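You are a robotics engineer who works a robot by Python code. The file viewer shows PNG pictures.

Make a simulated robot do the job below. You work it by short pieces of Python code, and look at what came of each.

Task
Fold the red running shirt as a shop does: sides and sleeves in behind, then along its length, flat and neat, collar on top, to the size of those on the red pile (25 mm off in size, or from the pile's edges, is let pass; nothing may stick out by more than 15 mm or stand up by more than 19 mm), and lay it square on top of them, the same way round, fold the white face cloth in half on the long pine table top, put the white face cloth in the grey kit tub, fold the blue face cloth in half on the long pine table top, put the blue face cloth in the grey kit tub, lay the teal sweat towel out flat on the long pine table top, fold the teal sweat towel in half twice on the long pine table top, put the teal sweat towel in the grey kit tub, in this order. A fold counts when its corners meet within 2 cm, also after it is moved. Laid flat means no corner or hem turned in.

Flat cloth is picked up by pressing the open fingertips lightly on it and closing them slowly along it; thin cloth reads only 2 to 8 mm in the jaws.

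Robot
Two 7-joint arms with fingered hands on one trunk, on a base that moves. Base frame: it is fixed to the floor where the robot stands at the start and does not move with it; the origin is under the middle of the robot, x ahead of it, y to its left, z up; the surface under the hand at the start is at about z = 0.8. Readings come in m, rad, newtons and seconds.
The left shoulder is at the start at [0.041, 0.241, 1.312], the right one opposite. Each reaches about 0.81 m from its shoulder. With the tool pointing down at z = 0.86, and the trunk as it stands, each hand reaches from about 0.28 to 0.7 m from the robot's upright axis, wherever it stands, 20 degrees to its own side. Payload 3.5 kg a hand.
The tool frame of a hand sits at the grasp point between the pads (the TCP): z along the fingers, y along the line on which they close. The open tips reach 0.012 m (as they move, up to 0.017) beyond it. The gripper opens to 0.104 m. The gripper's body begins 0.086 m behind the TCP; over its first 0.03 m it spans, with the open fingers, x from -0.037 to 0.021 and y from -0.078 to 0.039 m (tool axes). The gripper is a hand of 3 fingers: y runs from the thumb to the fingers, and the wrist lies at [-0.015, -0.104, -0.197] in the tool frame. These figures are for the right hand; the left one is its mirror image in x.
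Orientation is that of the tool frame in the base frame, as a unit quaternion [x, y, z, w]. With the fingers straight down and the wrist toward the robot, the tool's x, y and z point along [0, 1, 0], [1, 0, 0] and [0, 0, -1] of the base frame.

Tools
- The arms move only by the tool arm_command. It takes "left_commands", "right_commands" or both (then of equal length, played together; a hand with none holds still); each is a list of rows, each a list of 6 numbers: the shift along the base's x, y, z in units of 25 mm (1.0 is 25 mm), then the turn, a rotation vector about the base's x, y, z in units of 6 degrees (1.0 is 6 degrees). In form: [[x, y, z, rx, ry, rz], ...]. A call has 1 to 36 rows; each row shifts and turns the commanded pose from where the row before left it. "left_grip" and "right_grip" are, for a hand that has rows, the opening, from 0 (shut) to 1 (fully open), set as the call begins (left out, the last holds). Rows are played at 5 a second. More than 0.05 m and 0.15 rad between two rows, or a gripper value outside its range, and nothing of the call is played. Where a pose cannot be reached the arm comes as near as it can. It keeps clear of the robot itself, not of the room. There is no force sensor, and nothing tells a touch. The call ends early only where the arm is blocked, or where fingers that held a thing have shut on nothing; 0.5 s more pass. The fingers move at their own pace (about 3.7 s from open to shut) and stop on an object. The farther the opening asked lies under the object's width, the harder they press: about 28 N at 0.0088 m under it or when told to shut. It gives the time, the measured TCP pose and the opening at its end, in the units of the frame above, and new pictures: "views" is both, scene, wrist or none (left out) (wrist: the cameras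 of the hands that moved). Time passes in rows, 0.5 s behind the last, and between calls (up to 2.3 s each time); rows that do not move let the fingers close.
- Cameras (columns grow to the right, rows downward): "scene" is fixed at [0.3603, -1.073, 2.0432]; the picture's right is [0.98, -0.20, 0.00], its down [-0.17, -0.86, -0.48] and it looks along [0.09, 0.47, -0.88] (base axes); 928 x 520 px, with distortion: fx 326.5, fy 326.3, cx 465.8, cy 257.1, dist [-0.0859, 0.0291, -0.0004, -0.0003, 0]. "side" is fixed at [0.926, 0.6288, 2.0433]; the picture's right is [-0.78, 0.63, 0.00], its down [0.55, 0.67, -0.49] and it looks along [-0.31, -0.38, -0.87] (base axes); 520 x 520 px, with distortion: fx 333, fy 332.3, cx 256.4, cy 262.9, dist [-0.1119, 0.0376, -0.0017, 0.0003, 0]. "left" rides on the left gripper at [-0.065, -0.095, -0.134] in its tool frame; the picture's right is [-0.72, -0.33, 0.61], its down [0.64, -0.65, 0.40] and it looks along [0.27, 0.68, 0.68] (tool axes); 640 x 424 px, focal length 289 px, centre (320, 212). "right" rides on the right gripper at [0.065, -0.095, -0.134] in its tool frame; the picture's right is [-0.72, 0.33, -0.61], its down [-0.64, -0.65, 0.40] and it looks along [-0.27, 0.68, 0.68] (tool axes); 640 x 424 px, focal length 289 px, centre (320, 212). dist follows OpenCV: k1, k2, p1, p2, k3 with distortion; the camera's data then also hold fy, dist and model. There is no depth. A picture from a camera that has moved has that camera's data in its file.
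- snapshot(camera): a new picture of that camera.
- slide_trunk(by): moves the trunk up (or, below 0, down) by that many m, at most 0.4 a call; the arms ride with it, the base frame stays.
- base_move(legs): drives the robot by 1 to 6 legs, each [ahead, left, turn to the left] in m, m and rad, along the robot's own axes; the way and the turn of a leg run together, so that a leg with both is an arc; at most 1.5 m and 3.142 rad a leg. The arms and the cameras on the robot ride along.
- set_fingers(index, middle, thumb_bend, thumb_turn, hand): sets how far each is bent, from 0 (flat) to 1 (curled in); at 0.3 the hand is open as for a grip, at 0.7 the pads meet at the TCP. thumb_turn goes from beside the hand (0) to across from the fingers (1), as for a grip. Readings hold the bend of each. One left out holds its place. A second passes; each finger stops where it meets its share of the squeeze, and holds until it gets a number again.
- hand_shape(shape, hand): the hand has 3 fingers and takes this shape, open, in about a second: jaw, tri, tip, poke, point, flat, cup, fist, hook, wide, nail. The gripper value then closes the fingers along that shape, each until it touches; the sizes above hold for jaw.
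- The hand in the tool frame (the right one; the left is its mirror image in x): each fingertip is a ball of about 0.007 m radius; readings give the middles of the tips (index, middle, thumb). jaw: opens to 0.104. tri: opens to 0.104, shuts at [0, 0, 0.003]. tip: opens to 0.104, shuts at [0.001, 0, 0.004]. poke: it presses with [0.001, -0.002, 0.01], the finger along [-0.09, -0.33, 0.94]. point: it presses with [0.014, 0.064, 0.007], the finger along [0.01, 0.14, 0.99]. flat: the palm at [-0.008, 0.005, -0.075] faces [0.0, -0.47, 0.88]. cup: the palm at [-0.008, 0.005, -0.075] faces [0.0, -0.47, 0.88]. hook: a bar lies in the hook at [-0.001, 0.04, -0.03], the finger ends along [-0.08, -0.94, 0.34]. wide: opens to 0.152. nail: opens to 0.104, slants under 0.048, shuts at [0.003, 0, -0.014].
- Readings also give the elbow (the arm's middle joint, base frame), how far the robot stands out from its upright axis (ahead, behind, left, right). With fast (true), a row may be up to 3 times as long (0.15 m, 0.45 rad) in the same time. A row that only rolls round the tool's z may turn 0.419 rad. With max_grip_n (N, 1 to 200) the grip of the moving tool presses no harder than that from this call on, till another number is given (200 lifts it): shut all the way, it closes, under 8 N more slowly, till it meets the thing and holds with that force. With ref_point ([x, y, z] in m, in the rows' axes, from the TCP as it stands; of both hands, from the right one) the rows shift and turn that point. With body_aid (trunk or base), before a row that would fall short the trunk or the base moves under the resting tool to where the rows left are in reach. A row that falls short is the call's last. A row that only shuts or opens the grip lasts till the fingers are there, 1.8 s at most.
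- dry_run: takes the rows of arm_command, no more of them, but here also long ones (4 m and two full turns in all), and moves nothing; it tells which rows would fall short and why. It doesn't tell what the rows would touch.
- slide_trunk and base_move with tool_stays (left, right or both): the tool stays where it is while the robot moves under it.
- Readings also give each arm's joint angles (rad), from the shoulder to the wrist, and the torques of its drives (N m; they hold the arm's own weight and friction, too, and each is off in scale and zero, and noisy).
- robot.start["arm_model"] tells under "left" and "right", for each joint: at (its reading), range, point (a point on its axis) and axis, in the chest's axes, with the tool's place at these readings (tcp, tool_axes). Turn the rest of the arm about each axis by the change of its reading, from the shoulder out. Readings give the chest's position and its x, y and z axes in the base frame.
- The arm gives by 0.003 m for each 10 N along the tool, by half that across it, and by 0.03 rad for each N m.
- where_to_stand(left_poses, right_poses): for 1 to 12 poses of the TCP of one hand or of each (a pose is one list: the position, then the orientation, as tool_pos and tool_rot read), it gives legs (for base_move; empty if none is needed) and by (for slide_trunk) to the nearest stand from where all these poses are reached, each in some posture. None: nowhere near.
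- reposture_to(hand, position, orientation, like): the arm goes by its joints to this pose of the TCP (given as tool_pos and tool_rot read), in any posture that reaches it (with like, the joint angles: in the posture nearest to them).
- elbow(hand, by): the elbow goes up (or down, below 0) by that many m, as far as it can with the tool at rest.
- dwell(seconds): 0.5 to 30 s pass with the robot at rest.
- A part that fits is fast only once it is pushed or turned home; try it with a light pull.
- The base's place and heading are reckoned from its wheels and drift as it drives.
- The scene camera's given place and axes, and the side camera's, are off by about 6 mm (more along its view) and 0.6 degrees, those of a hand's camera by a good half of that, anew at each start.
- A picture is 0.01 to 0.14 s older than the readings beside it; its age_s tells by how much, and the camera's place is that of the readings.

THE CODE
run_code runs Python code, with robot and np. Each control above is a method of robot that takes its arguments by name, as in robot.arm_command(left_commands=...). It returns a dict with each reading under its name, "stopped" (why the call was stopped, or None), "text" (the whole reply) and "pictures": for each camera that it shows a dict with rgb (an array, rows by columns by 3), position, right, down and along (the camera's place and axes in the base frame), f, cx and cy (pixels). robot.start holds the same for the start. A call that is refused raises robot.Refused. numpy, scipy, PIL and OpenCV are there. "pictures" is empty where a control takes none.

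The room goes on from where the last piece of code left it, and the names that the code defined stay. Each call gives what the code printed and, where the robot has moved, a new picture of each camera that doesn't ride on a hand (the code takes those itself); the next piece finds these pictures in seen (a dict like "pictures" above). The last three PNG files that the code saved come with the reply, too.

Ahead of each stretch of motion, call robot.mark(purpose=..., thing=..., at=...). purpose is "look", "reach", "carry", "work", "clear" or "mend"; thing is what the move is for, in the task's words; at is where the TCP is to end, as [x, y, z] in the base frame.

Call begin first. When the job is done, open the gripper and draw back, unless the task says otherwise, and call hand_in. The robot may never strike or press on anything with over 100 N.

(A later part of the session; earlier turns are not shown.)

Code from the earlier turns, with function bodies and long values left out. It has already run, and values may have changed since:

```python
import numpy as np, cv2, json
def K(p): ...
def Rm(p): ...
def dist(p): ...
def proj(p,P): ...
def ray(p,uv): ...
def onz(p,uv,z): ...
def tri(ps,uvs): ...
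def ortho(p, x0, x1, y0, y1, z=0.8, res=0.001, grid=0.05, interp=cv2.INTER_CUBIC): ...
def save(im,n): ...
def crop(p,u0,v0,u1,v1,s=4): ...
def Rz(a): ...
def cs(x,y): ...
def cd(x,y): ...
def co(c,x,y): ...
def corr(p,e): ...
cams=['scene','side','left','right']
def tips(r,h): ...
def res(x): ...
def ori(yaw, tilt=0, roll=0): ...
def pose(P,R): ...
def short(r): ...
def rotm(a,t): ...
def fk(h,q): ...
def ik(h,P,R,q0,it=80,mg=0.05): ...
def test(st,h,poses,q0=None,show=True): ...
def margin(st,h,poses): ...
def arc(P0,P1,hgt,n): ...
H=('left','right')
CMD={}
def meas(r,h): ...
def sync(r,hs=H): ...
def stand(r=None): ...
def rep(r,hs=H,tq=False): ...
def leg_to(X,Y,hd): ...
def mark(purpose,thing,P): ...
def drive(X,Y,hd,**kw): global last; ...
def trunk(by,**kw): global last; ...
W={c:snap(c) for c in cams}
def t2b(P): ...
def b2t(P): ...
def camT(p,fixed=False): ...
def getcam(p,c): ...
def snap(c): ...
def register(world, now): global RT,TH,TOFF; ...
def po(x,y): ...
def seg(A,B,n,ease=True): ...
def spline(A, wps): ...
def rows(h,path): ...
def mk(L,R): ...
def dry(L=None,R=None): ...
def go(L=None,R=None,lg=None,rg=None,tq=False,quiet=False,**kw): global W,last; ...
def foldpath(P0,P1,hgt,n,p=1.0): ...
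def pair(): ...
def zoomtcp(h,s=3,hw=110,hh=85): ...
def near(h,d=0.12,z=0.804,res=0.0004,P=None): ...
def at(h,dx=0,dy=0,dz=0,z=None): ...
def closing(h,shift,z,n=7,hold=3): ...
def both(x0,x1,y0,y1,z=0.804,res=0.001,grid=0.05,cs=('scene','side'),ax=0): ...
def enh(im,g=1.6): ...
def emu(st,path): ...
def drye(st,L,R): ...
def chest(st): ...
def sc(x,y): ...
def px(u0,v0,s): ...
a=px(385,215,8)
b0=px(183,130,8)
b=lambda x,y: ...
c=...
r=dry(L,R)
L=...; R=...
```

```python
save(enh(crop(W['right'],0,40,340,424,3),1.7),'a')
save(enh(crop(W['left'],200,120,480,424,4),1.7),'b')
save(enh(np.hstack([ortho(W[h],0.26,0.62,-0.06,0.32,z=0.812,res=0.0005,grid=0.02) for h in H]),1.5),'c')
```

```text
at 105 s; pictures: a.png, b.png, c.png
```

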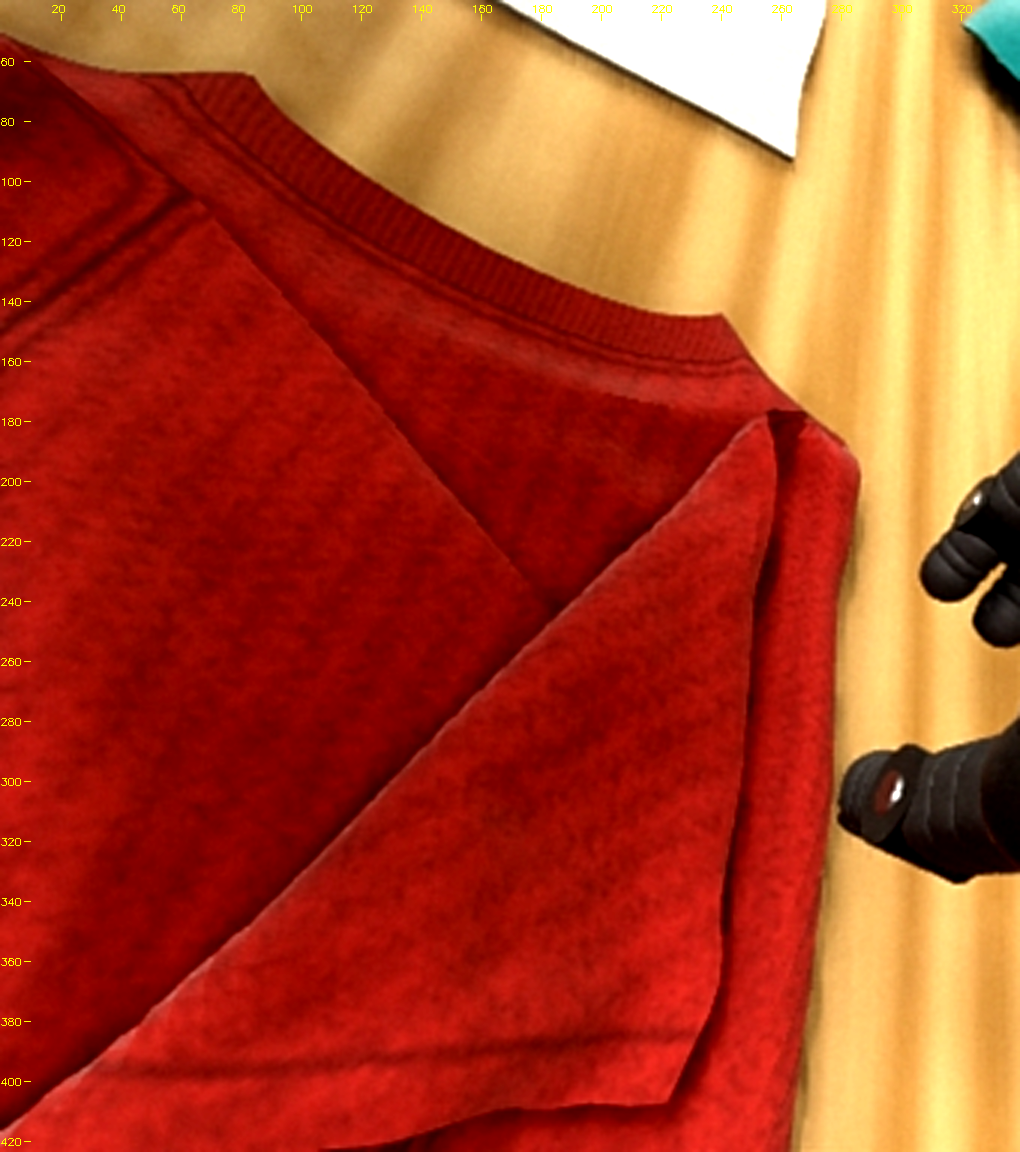

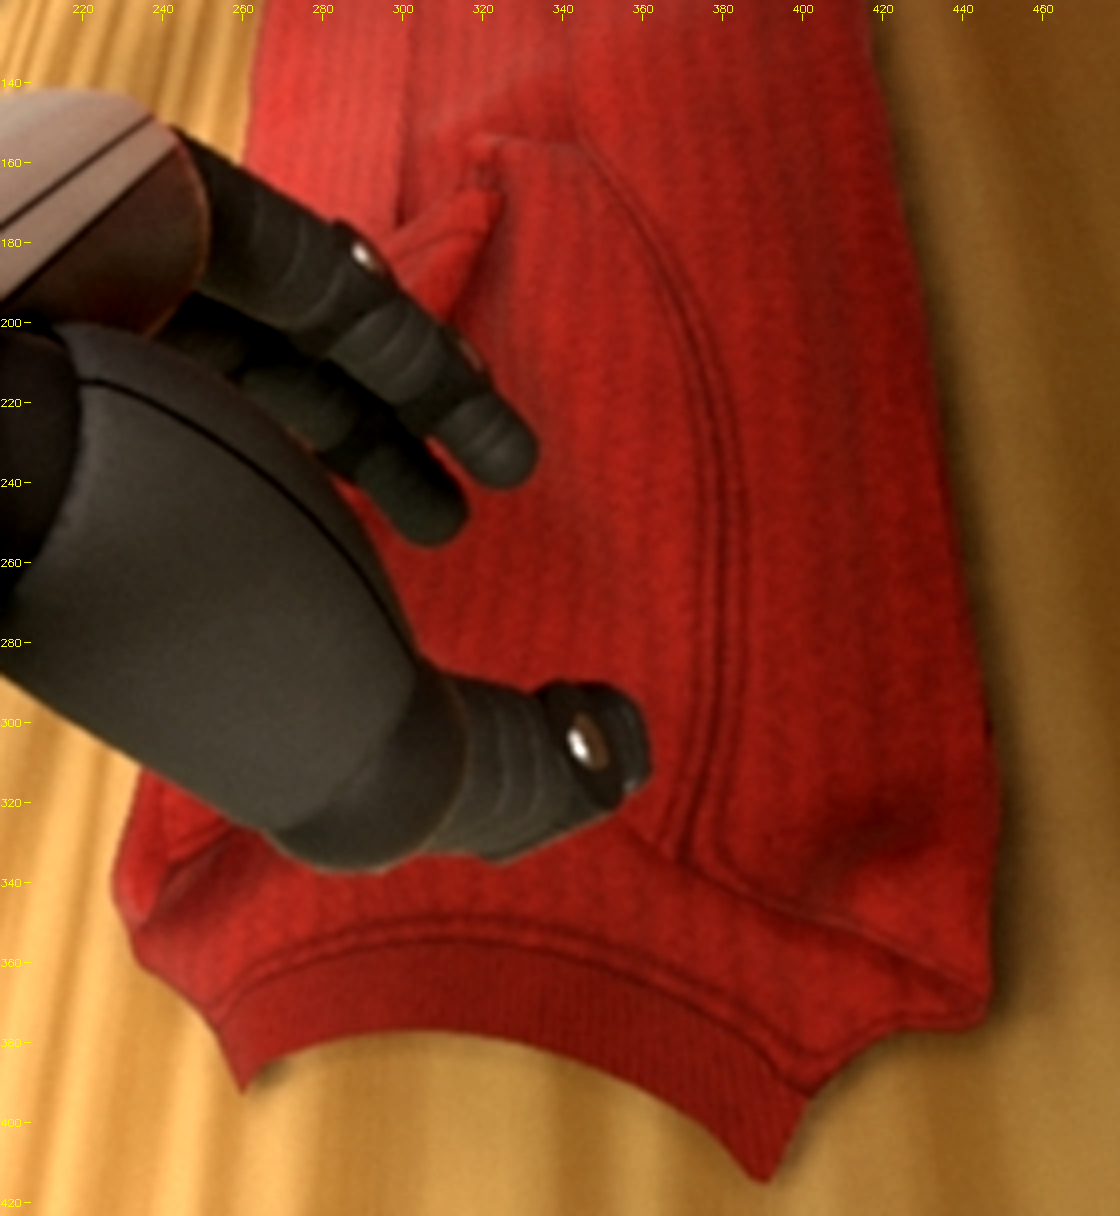

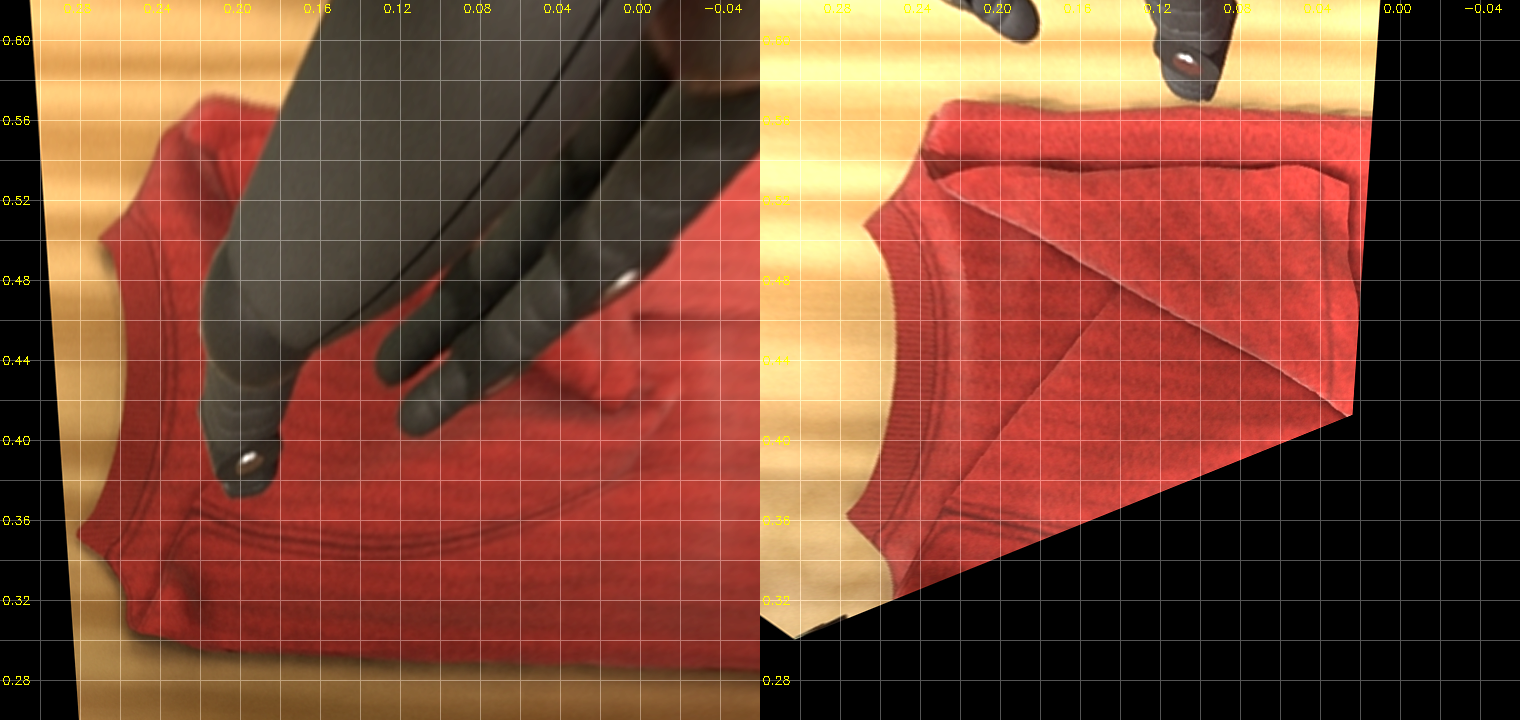

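```python
Rb=ori(-35,-12);o=np.array([-0.021,0.015,0])
a=np.array([0.549,0.056,0.829])+o;b=np.array([0.34,0.148,0.828])+o
mark('mend','red running shirt',b)
R=seg(CMD['right'],([0.56,-0.13,0.92],ori(65)),8)
L=spline(CMD['left'],[([0.42,0.14,0.905],ori(-50,-5),5),(a+[0,0,0.025],Rb,5),(a,Rb,3)]);L+=seg(L[-1],(b,Rb),16);L+=seg(L[-1],([0.33,0.17,0.90],ori(-55,0)),5)
r=dry(L,R)
if 'fall short' not in r['text']:
    go(L,R,views='both');W['side']=snap('side')
    save(enh(pair(),1.4),'a');save(enh(both(0.2,0.75,-0.48,0.36,ax=1,res=0.0011),1.3),'b')
```

```text
every row is in reach
left fingertips at the last pose, as now bent (base frame): [[0.364, 0.003, 0.896], [0.381, 0.006, 0.896], [0.358, 0.056, 0.897]]
right fingertips at the last pose, as now bent (base frame): [[0.479, -0.314, 0.916], [0.491, -0.326, 0.916], [0.445, -0.354, 0.917]]
t 112.5 stopped None stand [-0.014  0.036 10.355 -0.124]
  left [0.3299 0.1706 0.9006] d(mm) [-0.1  0.6  0.6] drot [ 0.1 -0.1  0.1] w 0.0387 tipz [0.8899 0.8895 0.8903] q [ 1.25  0.85 -1.42  2.32  1.   -1.01  0.35]
  right [ 0.5592 -0.131   0.9201] d(mm) [-0.8 -1.   0.1] drot [0.  0.3 0.3] w 0.0361 tipz [0.9089 0.9089 0.9107] q [ 1.32  1.03 -1.25  1.63  1.65 -0.98 -0.48]
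at 112 s; pictures: scene, side, a.png, b.png
```

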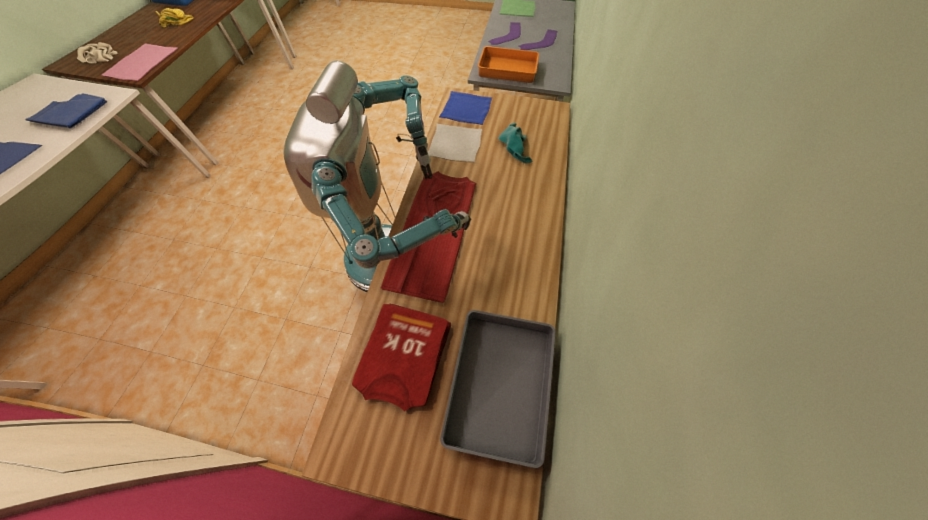

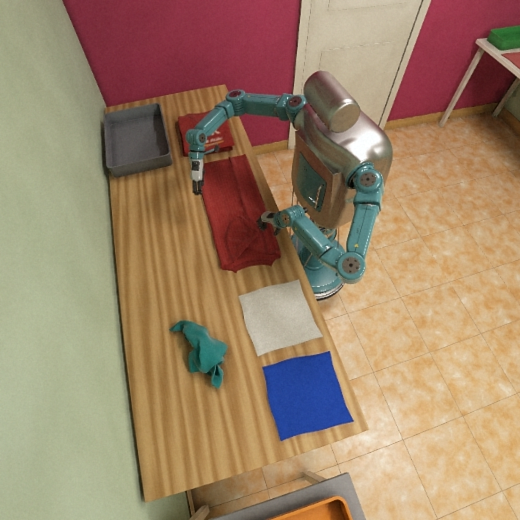

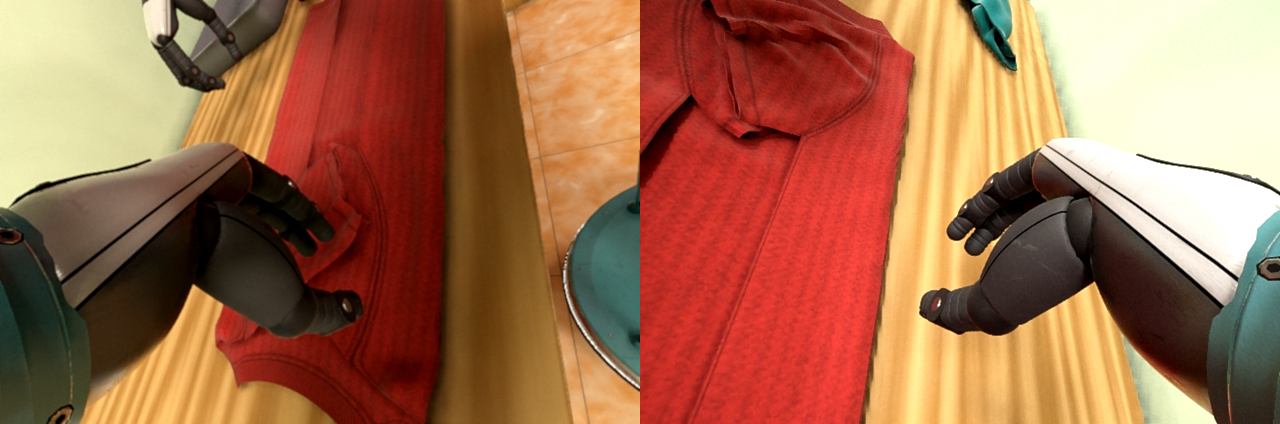

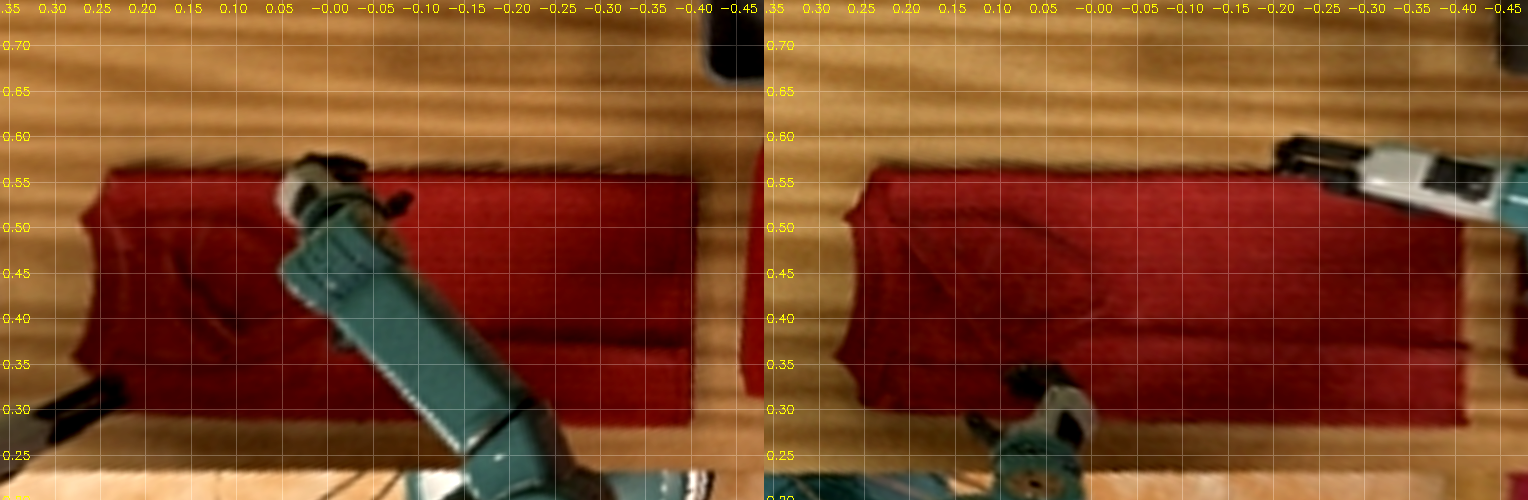

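```python
save(enh(crop(W['right'],0,0,300,190,4),1.5),'a')
save(enh(crop(W['left'],200,120,480,424,4),1.7),'b')
save(enh(np.hstack([ortho(W[h],0.26,0.62,-0.06,0.32,z=0.815,res=0.0005,grid=0.02) for h in H]),1.5),'c')
```

```text
at 112 s; pictures: a.png, b.png, c.png
```

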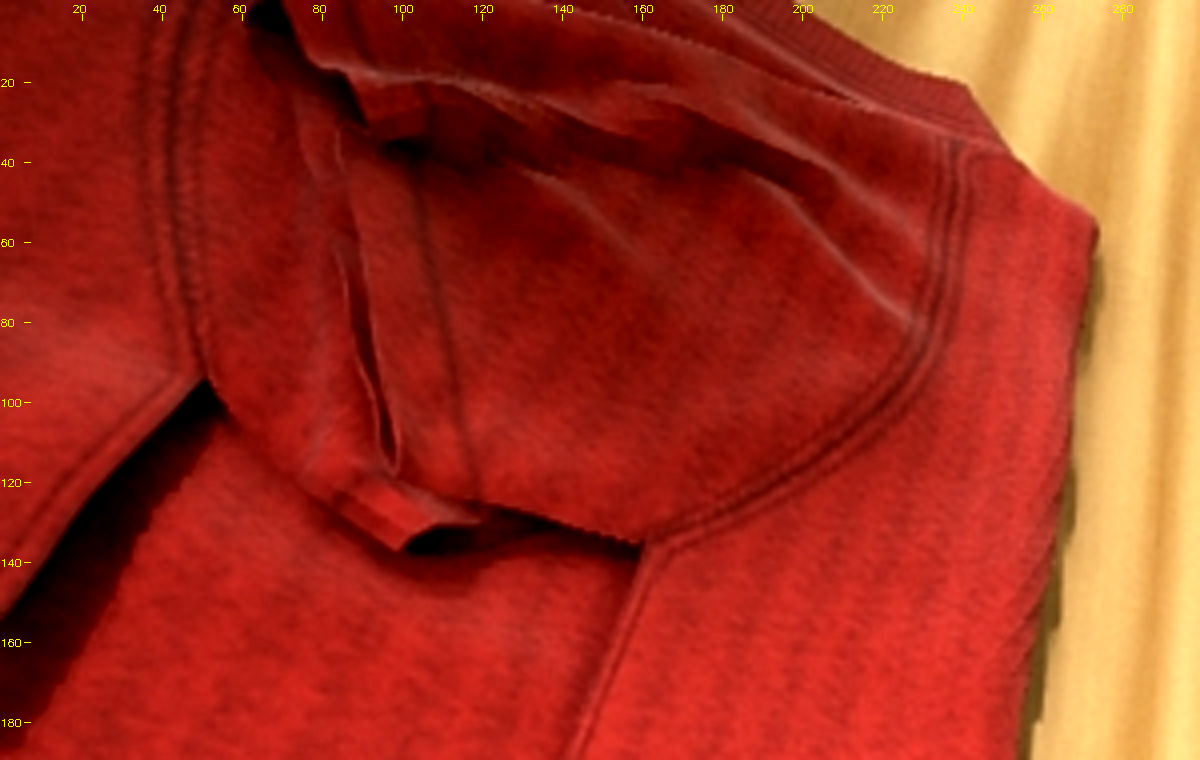

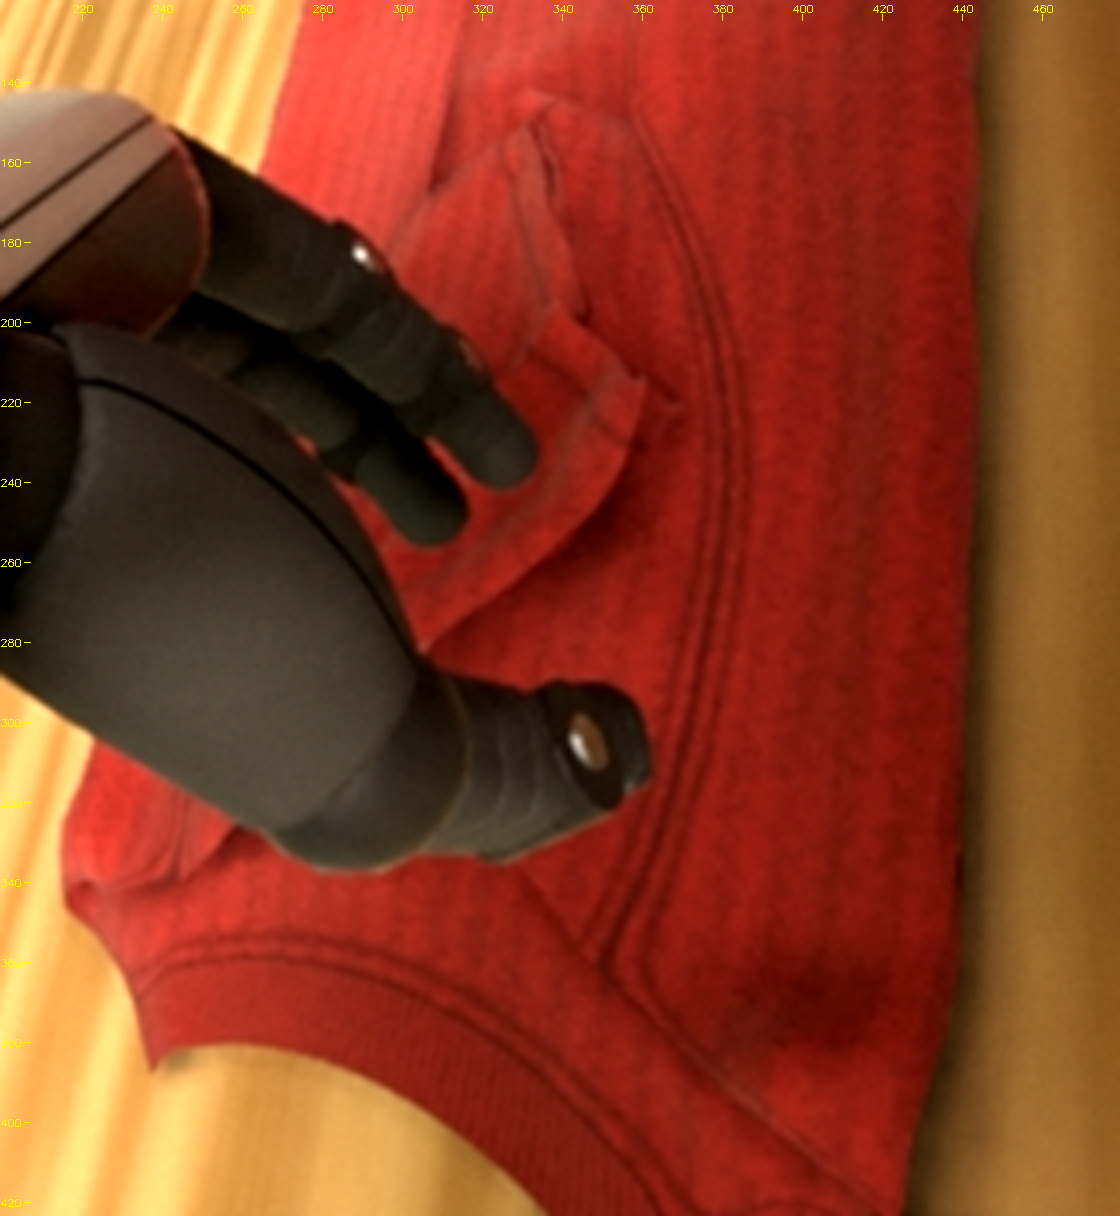

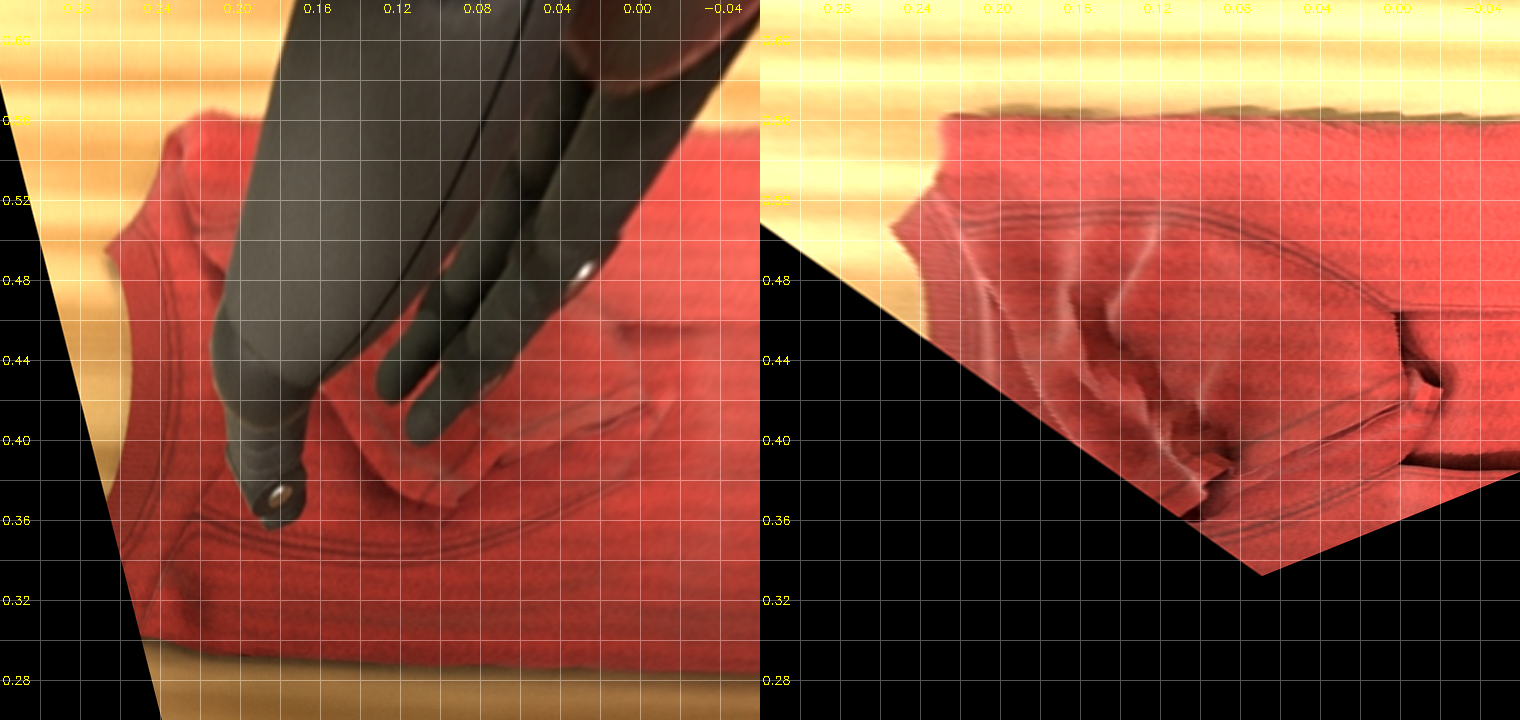

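```python
Rb=ori(-5,1)
mark('mend','red running shirt',[0.465,0.285,0.817])
L=spline(CMD['left'],[([0.44,0.09,0.87],ori(-20,0),7),([0.474,0.07,0.8225],Rb,6)]);L+=spline(L[-1],[([0.468,0.17,0.820],Rb,7),([0.468,0.22,0.8172],Rb,4),([0.468,0.285,0.8168],Rb,5)]);L+=seg(L[-1],([0.40,0.23,0.91],ori(-45,0)),6)
r=dry(L,None)
if 'fall short' not in r['text']:
    go(L,None,lg=0.95,views='both');W['side']=snap('side');W['right']=snap('right')
    save(enh(pair(),1.4),'a');save(enh(both(0.2,0.75,-0.48,0.36,ax=1,res=0.0011),1.3),'b')
    save(enh(np.hstack([ortho(W[h],0.26,0.62,-0.06,0.32,z=0.81,res=0.0005,grid=0.02) for h in H]),1.5),'c')
```

```text
every row is in reach
left fingertips at the last pose, as now bent (base frame): [[0.456, 0.032, 0.906], [0.472, 0.039, 0.906], [0.441, 0.084, 0.907]]
Traceback (most recent call last):
  File "code50", line 7, in <module>
    go(L,None,lg=0.95,views='both');W['side']=snap('side');W['right']=snap('right')
    ~~^^^^^^^^^^^^^^^^^^^^^^^^^^^^^
  File "code11", line 52, in go
    last=robot.arm_command(**k)
Refused: row 32 steps farther than a row can; nothing moved
at 112 s; pictures: scene, side
```

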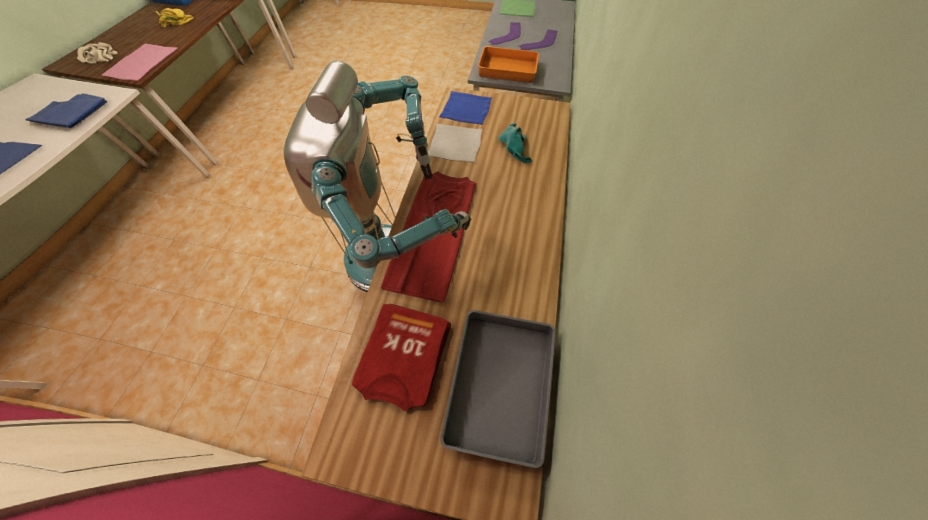

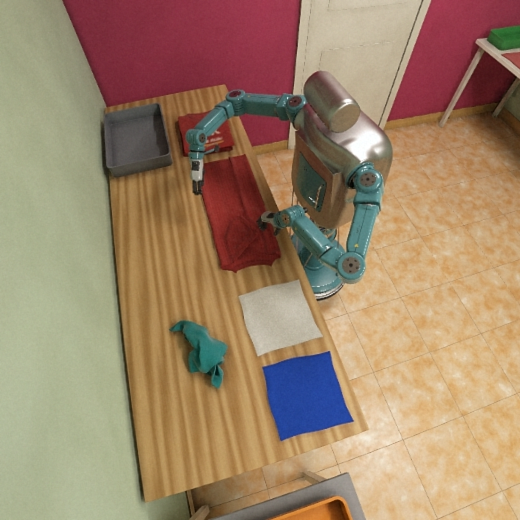

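```python
L=L[:-6];L+=seg(L[-1],([0.40,0.23,0.91],ori(-42,0)),7)
go(L,None,lg=0.95,views='both');W['side']=snap('side');W['right']=snap('right')
save(enh(pair(),1.4),'a');save(enh(both(0.2,0.75,-0.48,0.36,ax=1,res=0.0011),1.3),'b')
save(enh(np.hstack([ortho(W[h],0.26,0.62,-0.06,0.32,z=0.81,res=0.0005,grid=0.02) for h in H]),1.5),'c')
```

```text
t 120.0 stopped None stand [-0.014  0.036 10.355 -0.124]
  left [0.3993 0.2306 0.9106] d(mm) [-0.7  0.6  0.6] drot [ 0.1 -0.2 -0.1] w 0.0944 tipz [0.9009 0.8995 0.9011] q [ 1.32  0.91 -1.39  2.13  1.09 -0.97  0.34]
at 120 s; pictures: scene, side, a.png, b.png, c.png
```

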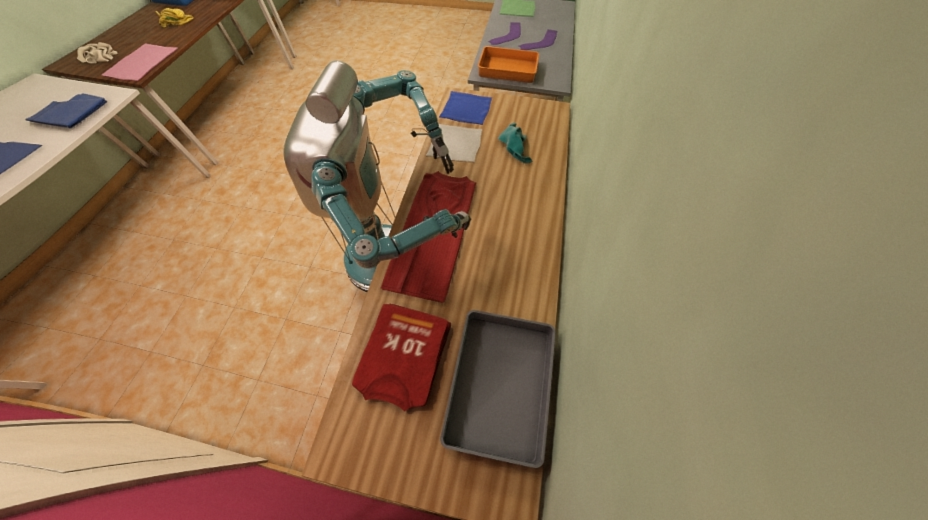

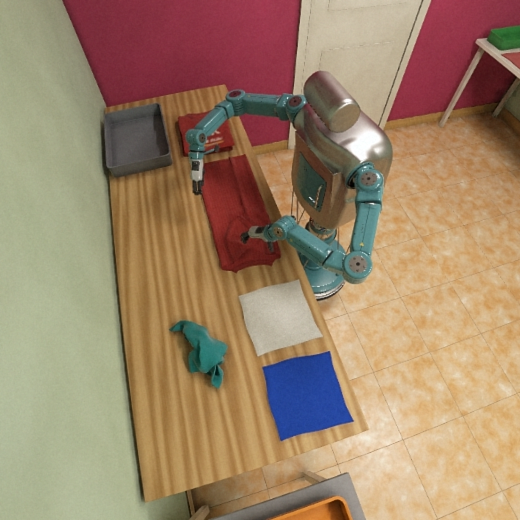

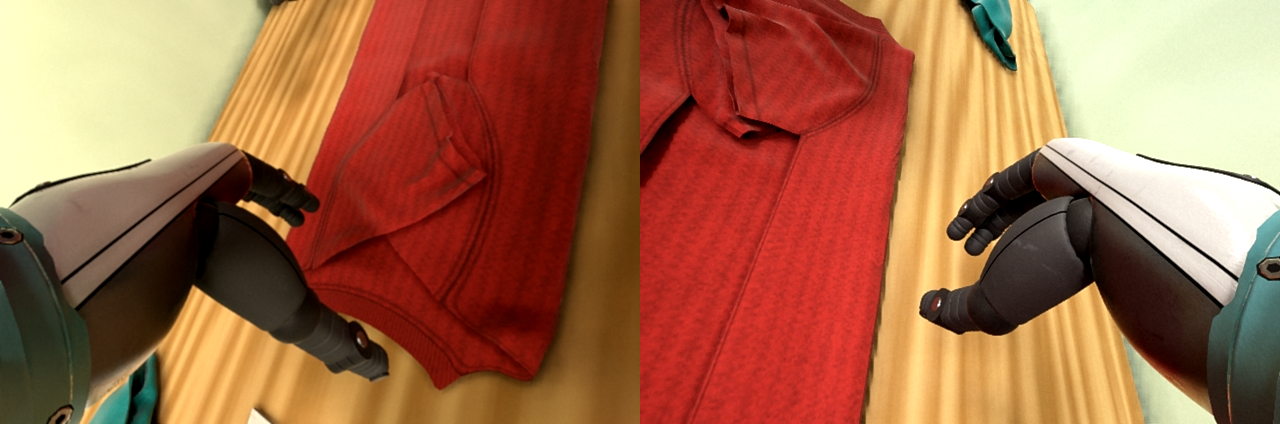

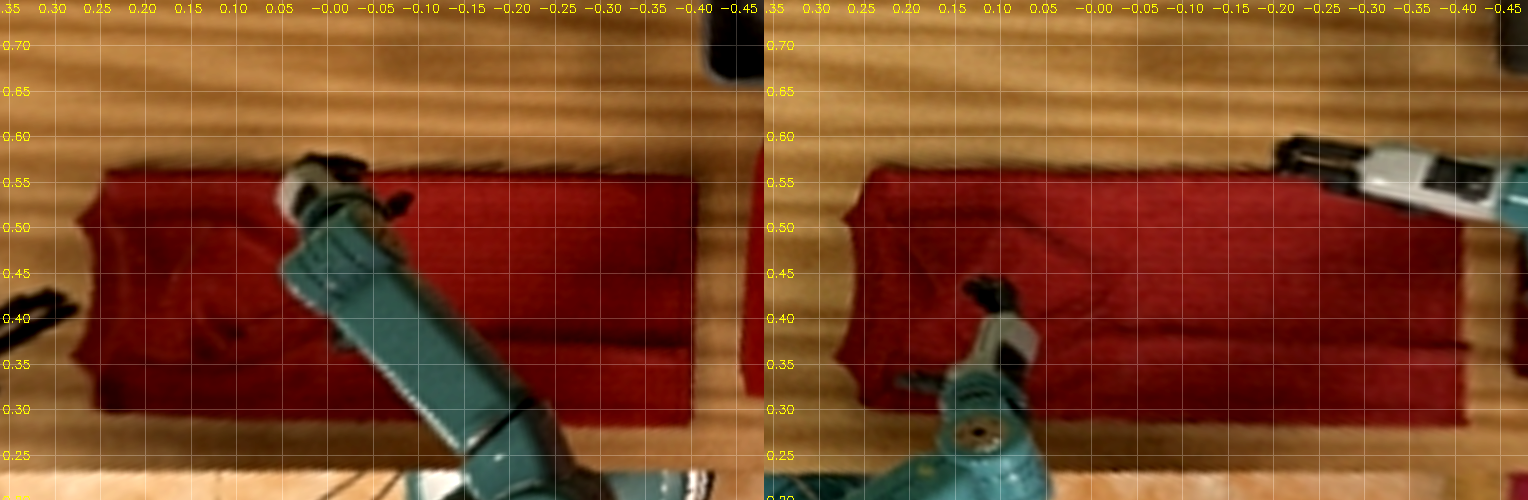

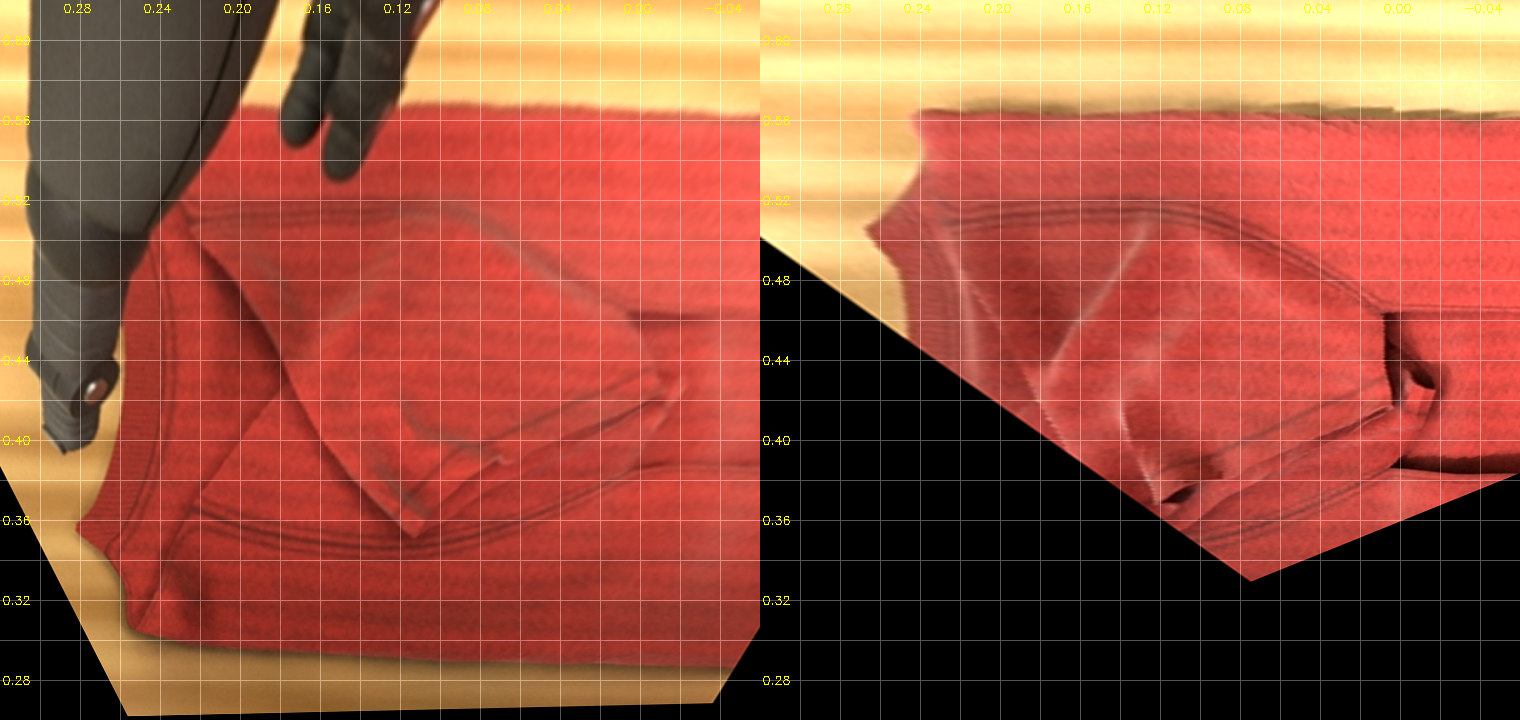

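```python
mark('reach','red running shirt',[0.307,-0.378,0.85])
drive(-0.012,-0.185,10)
L=spline(CMD['left'],[([0.34,-0.2,0.89],ori(-62),7),([0.306,-0.376,0.85],ori(-76),7)])
R=seg(CMD['right'],([0.532,-0.38,0.85],ori(76)),10)
r=dry(L,R)
if 'fall short' not in r['text']:
    go(L,R,lg=0.36,rg=0.36,views='both');W['side']=snap('side')
    save(enh(pair(),1.3),'a');save(enh(np.hstack([near('left',z=0.807),near('right',z=0.807)]),1.5),'c')
```

```text
t 122.0 stopped None stand [-0.013 -0.184 10.298 -0.124]
  left [0.4025 0.0124 0.9104] d(mm) [0. 0. 0.] drot [0. 0. 0.] w 0.0944 tipz [0.9007 0.8993 0.9009] q [ 1.32  0.91 -1.39  2.13  1.09 -0.97  0.34]
  right [ 0.5613 -0.3498  0.9202] d(mm) [0. 0. 0.] drot [0. 0. 0.] w 0.0361 tipz [0.909  0.909  0.9108] q [ 1.32  1.03 -1.25  1.63  1.65 -0.98 -0.48]
every row is in reach
left fingertips at the last pose, as now bent (base frame): [[0.124, -0.522, 0.847], [0.141, -0.524, 0.846], [0.146, -0.411, 0.848]]
right fingertips at the last pose, as now bent (base frame): [[0.356, -0.531, 0.846], [0.37, -0.541, 0.846], [0.33, -0.577, 0.847]]
t 125.2 stopped None stand [-0.013 -0.185 10.298 -0.124]
  left [ 0.3064 -0.376   0.8501] d(mm) [0.4 0.  0.1] drot [-0.1  0.2 -0.1] w 0.0359 tipz [0.839  0.8391 0.8408] q [ 1.21 -0.25 -1.62  1.52  0.9  -1.    0.31]
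  right [ 0.5321 -0.3797  0.8503] d(mm) [0.1 0.3 0.3] drot [0.1 0.2 0.3] w 0.0361 tipz [0.8391 0.8392 0.8408] q [ 1.14  1.06 -1.24  1.56  1.79 -0.93 -0.87]
at 125 s; pictures: scene, side, a.png, c.png
```

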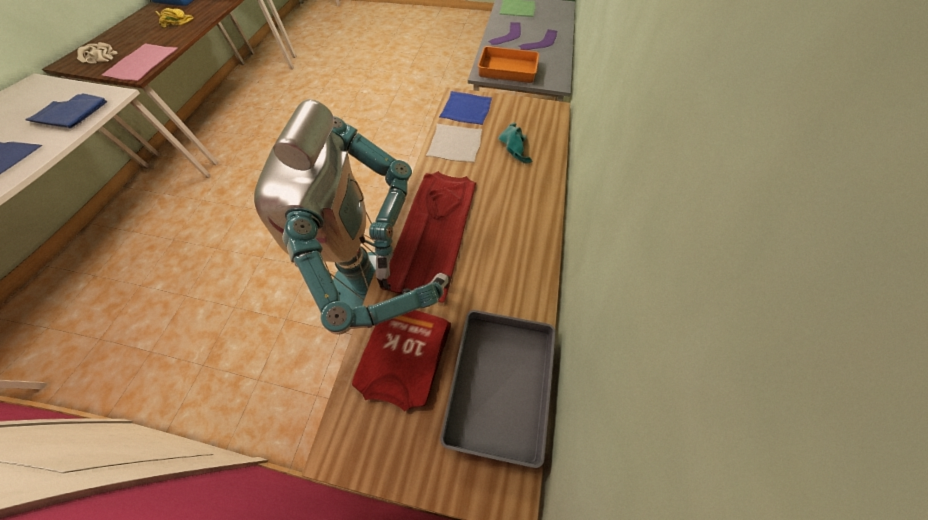

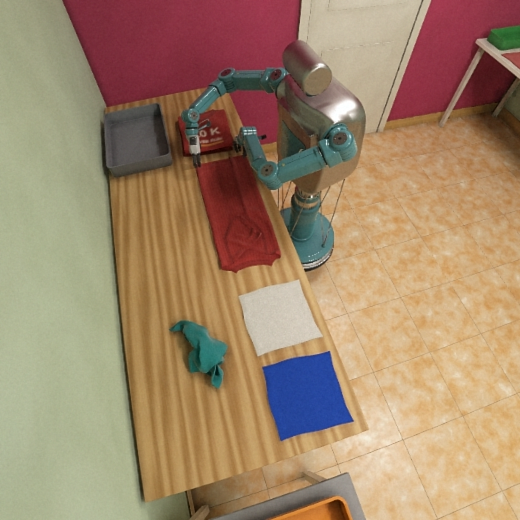

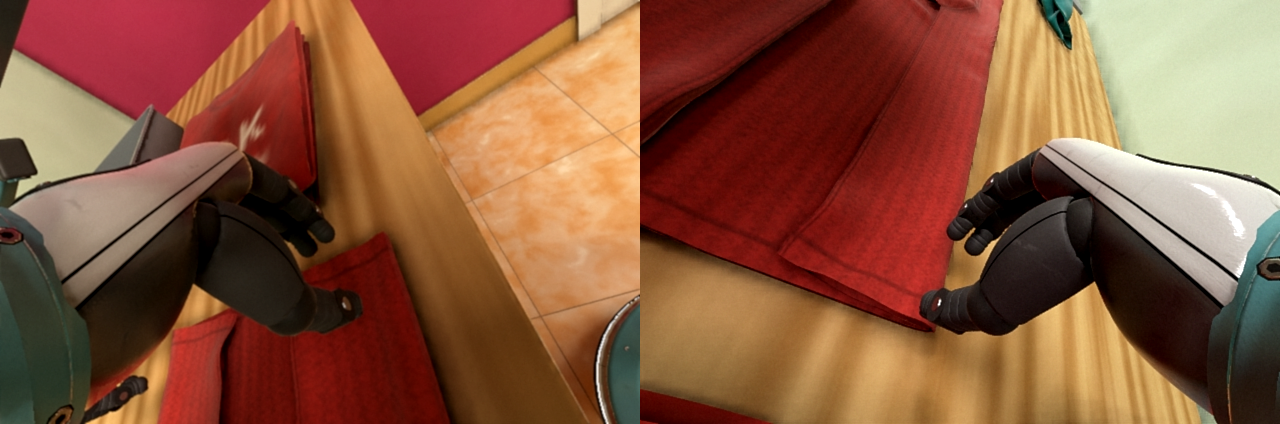

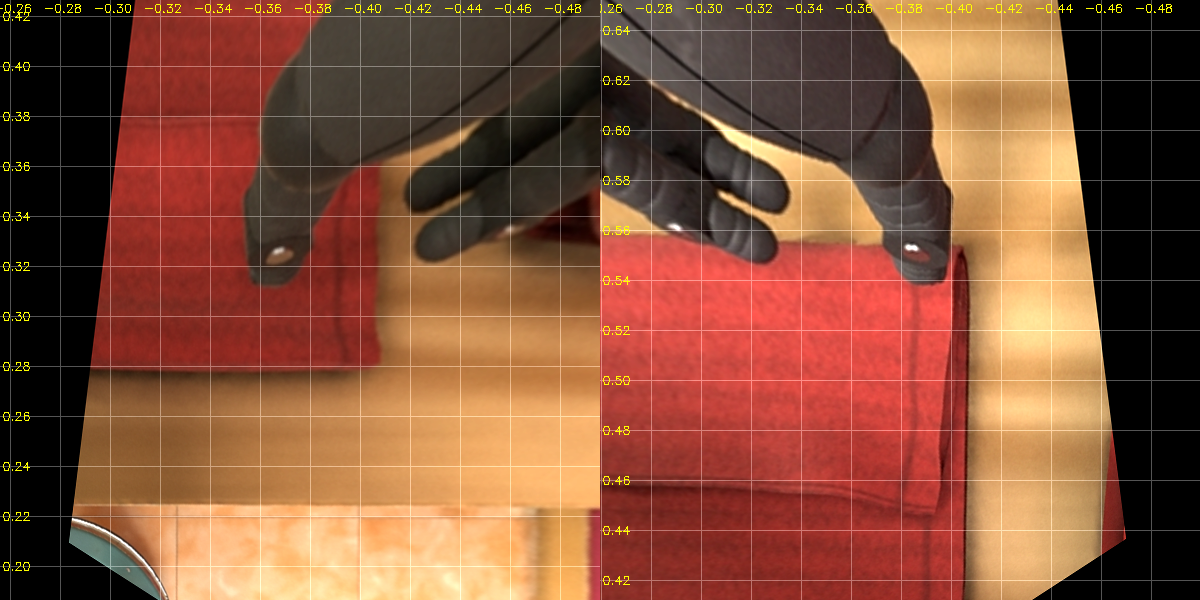

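```python
mark('reach','red running shirt',[0.302,-0.378,0.815])
go(seg(CMD['left'],([0.302,-0.378,0.8152],ori(-76,1)),5),seg(CMD['right'],([0.532,-0.378,0.8152],ori(76,1.5)),5),tq=True,views='wrist')
z0=np.hstack([zoomtcp('left'),zoomtcp('right')])
mark('work','red running shirt',[0.299,-0.364,0.8135])
go(closing('left',-0.014,0.8135,n=5,hold=3),closing('right',0.014,0.8135,n=5,hold=3),lg=0,rg=0,tq=True,views='wrist')
z1=np.hstack([zoomtcp('left'),zoomtcp('right')])
mark('work','red running shirt',[0.30,-0.32,0.865])
go(seg(CMD['left'],([0.300,-0.318,0.865],ori(-76,1)),5),seg(CMD['right'],([0.536,-0.318,0.865],ori(76,0)),5),views='both');W['side']=snap('side')
save(enh(np.vstack([z0,z1]),1.6),'a');save(enh(both(0.2,0.75,-0.48,0.36,ax=1,res=0.0011),1.3),'b');save(enh(pair(),1.6),'c')
```

```text
t 126.5 stopped None stand [-0.013 -0.185 10.298 -0.124]
  left [ 0.3019 -0.3778  0.8161] d(mm) [-0.1  0.2  0.9] drot [-0.1 -0.2 -0.1] w 0.0359 tipz [0.8055 0.8056 0.8063] q [ 1.09 -0.23 -1.63  1.48  0.8  -0.96  0.27]
    tq [11.79, -3.84, 5.44, 3.21, -0.08, 0.51, 0.21] tips [[-0.0058, 0.0252, 0.0041], [0.0108, 0.0258, 0.004], [-0.0001, -0.0258, 0.0023]] bend [0.56, 0.56, 0.56, 1.0]
  right [ 0.5322 -0.3779  0.8169] d(mm) [0.2 0.1 1.7] drot [ 0.1 -0.1  0.2] w 0.0361 tipz [0.8064 0.8065 0.8067] q [ 1.06  1.03 -1.23  1.5   1.82 -0.86 -0.97]
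    tq [8.92, 3.74, 4.03, 1.81, 0.28, 0.22, 0.03] tips [[0.0063, 0.0257, 0.0042], [-0.0108, 0.0257, 0.0041], [-0.0001, -0.0265, 0.0025]] bend [0.55, 0.55, 0.56, 1.0]
t 128.6 stopped None stand [-0.013 -0.185 10.298 -0.123]
  left [ 0.2985 -0.3644  0.8157] d(mm) [-0.1  0.   2.2] drot [-0.  -0.3 -0.1] w 0.0 tipz [0.8043 0.8049 0.8043] q [ 1.04 -0.18 -1.59  1.54  0.76 -1.    0.23]
    tq [10.7, -2.57, 3.47, 2.48, 0.17, -0.19, 0.12] tips [[-0.008, 0.0053, 0.0045], [0.0112, 0.0057, 0.004], [0.0002, -0.0107, 0.0042]] bend [0.69, 0.7, 0.7, 1.0]
  right [ 0.535  -0.3629  0.8165] d(mm) [-0.4  1.5  3. ] drot [ 0.2 -0.1  0.3] w 0.0 tipz [0.8066 0.8053 0.8053] q [ 1.08  1.   -1.24  1.49  1.79 -0.85 -0.94]
    tq [8.06, 4.86, 3.68, 0.47, -0.17, 0.2, -0.11] tips [[0.0055, -0.0003, 0.0029], [-0.0125, 0.0036, 0.0043], [0.0009, -0.0134, 0.0038]] bend [0.71, 0.71, 0.67, 1.0]
t 130.9 stopped None stand [-0.013 -0.185 10.298 -0.123]
  left [ 0.2999 -0.318   0.865 ] d(mm) [-0.1  0.   0. ] drot [ 0.  -0.2 -0.1] w 0.0 tipz [0.853  0.8541 0.8533] q [ 1.12 -0.04 -1.51  1.79  0.83 -1.13  0.27]
  right [ 0.5358 -0.3172  0.865 ] d(mm) [-0.2  0.8  0. ] drot [ 0.  -0.2  0.3] w 0.0 tipz [0.8539 0.8541 0.8542] q [ 1.22  0.95 -1.29  1.61  1.67 -0.92 -0.67]
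at 131 s; pictures: scene, side, a.png, b.png, c.png
```

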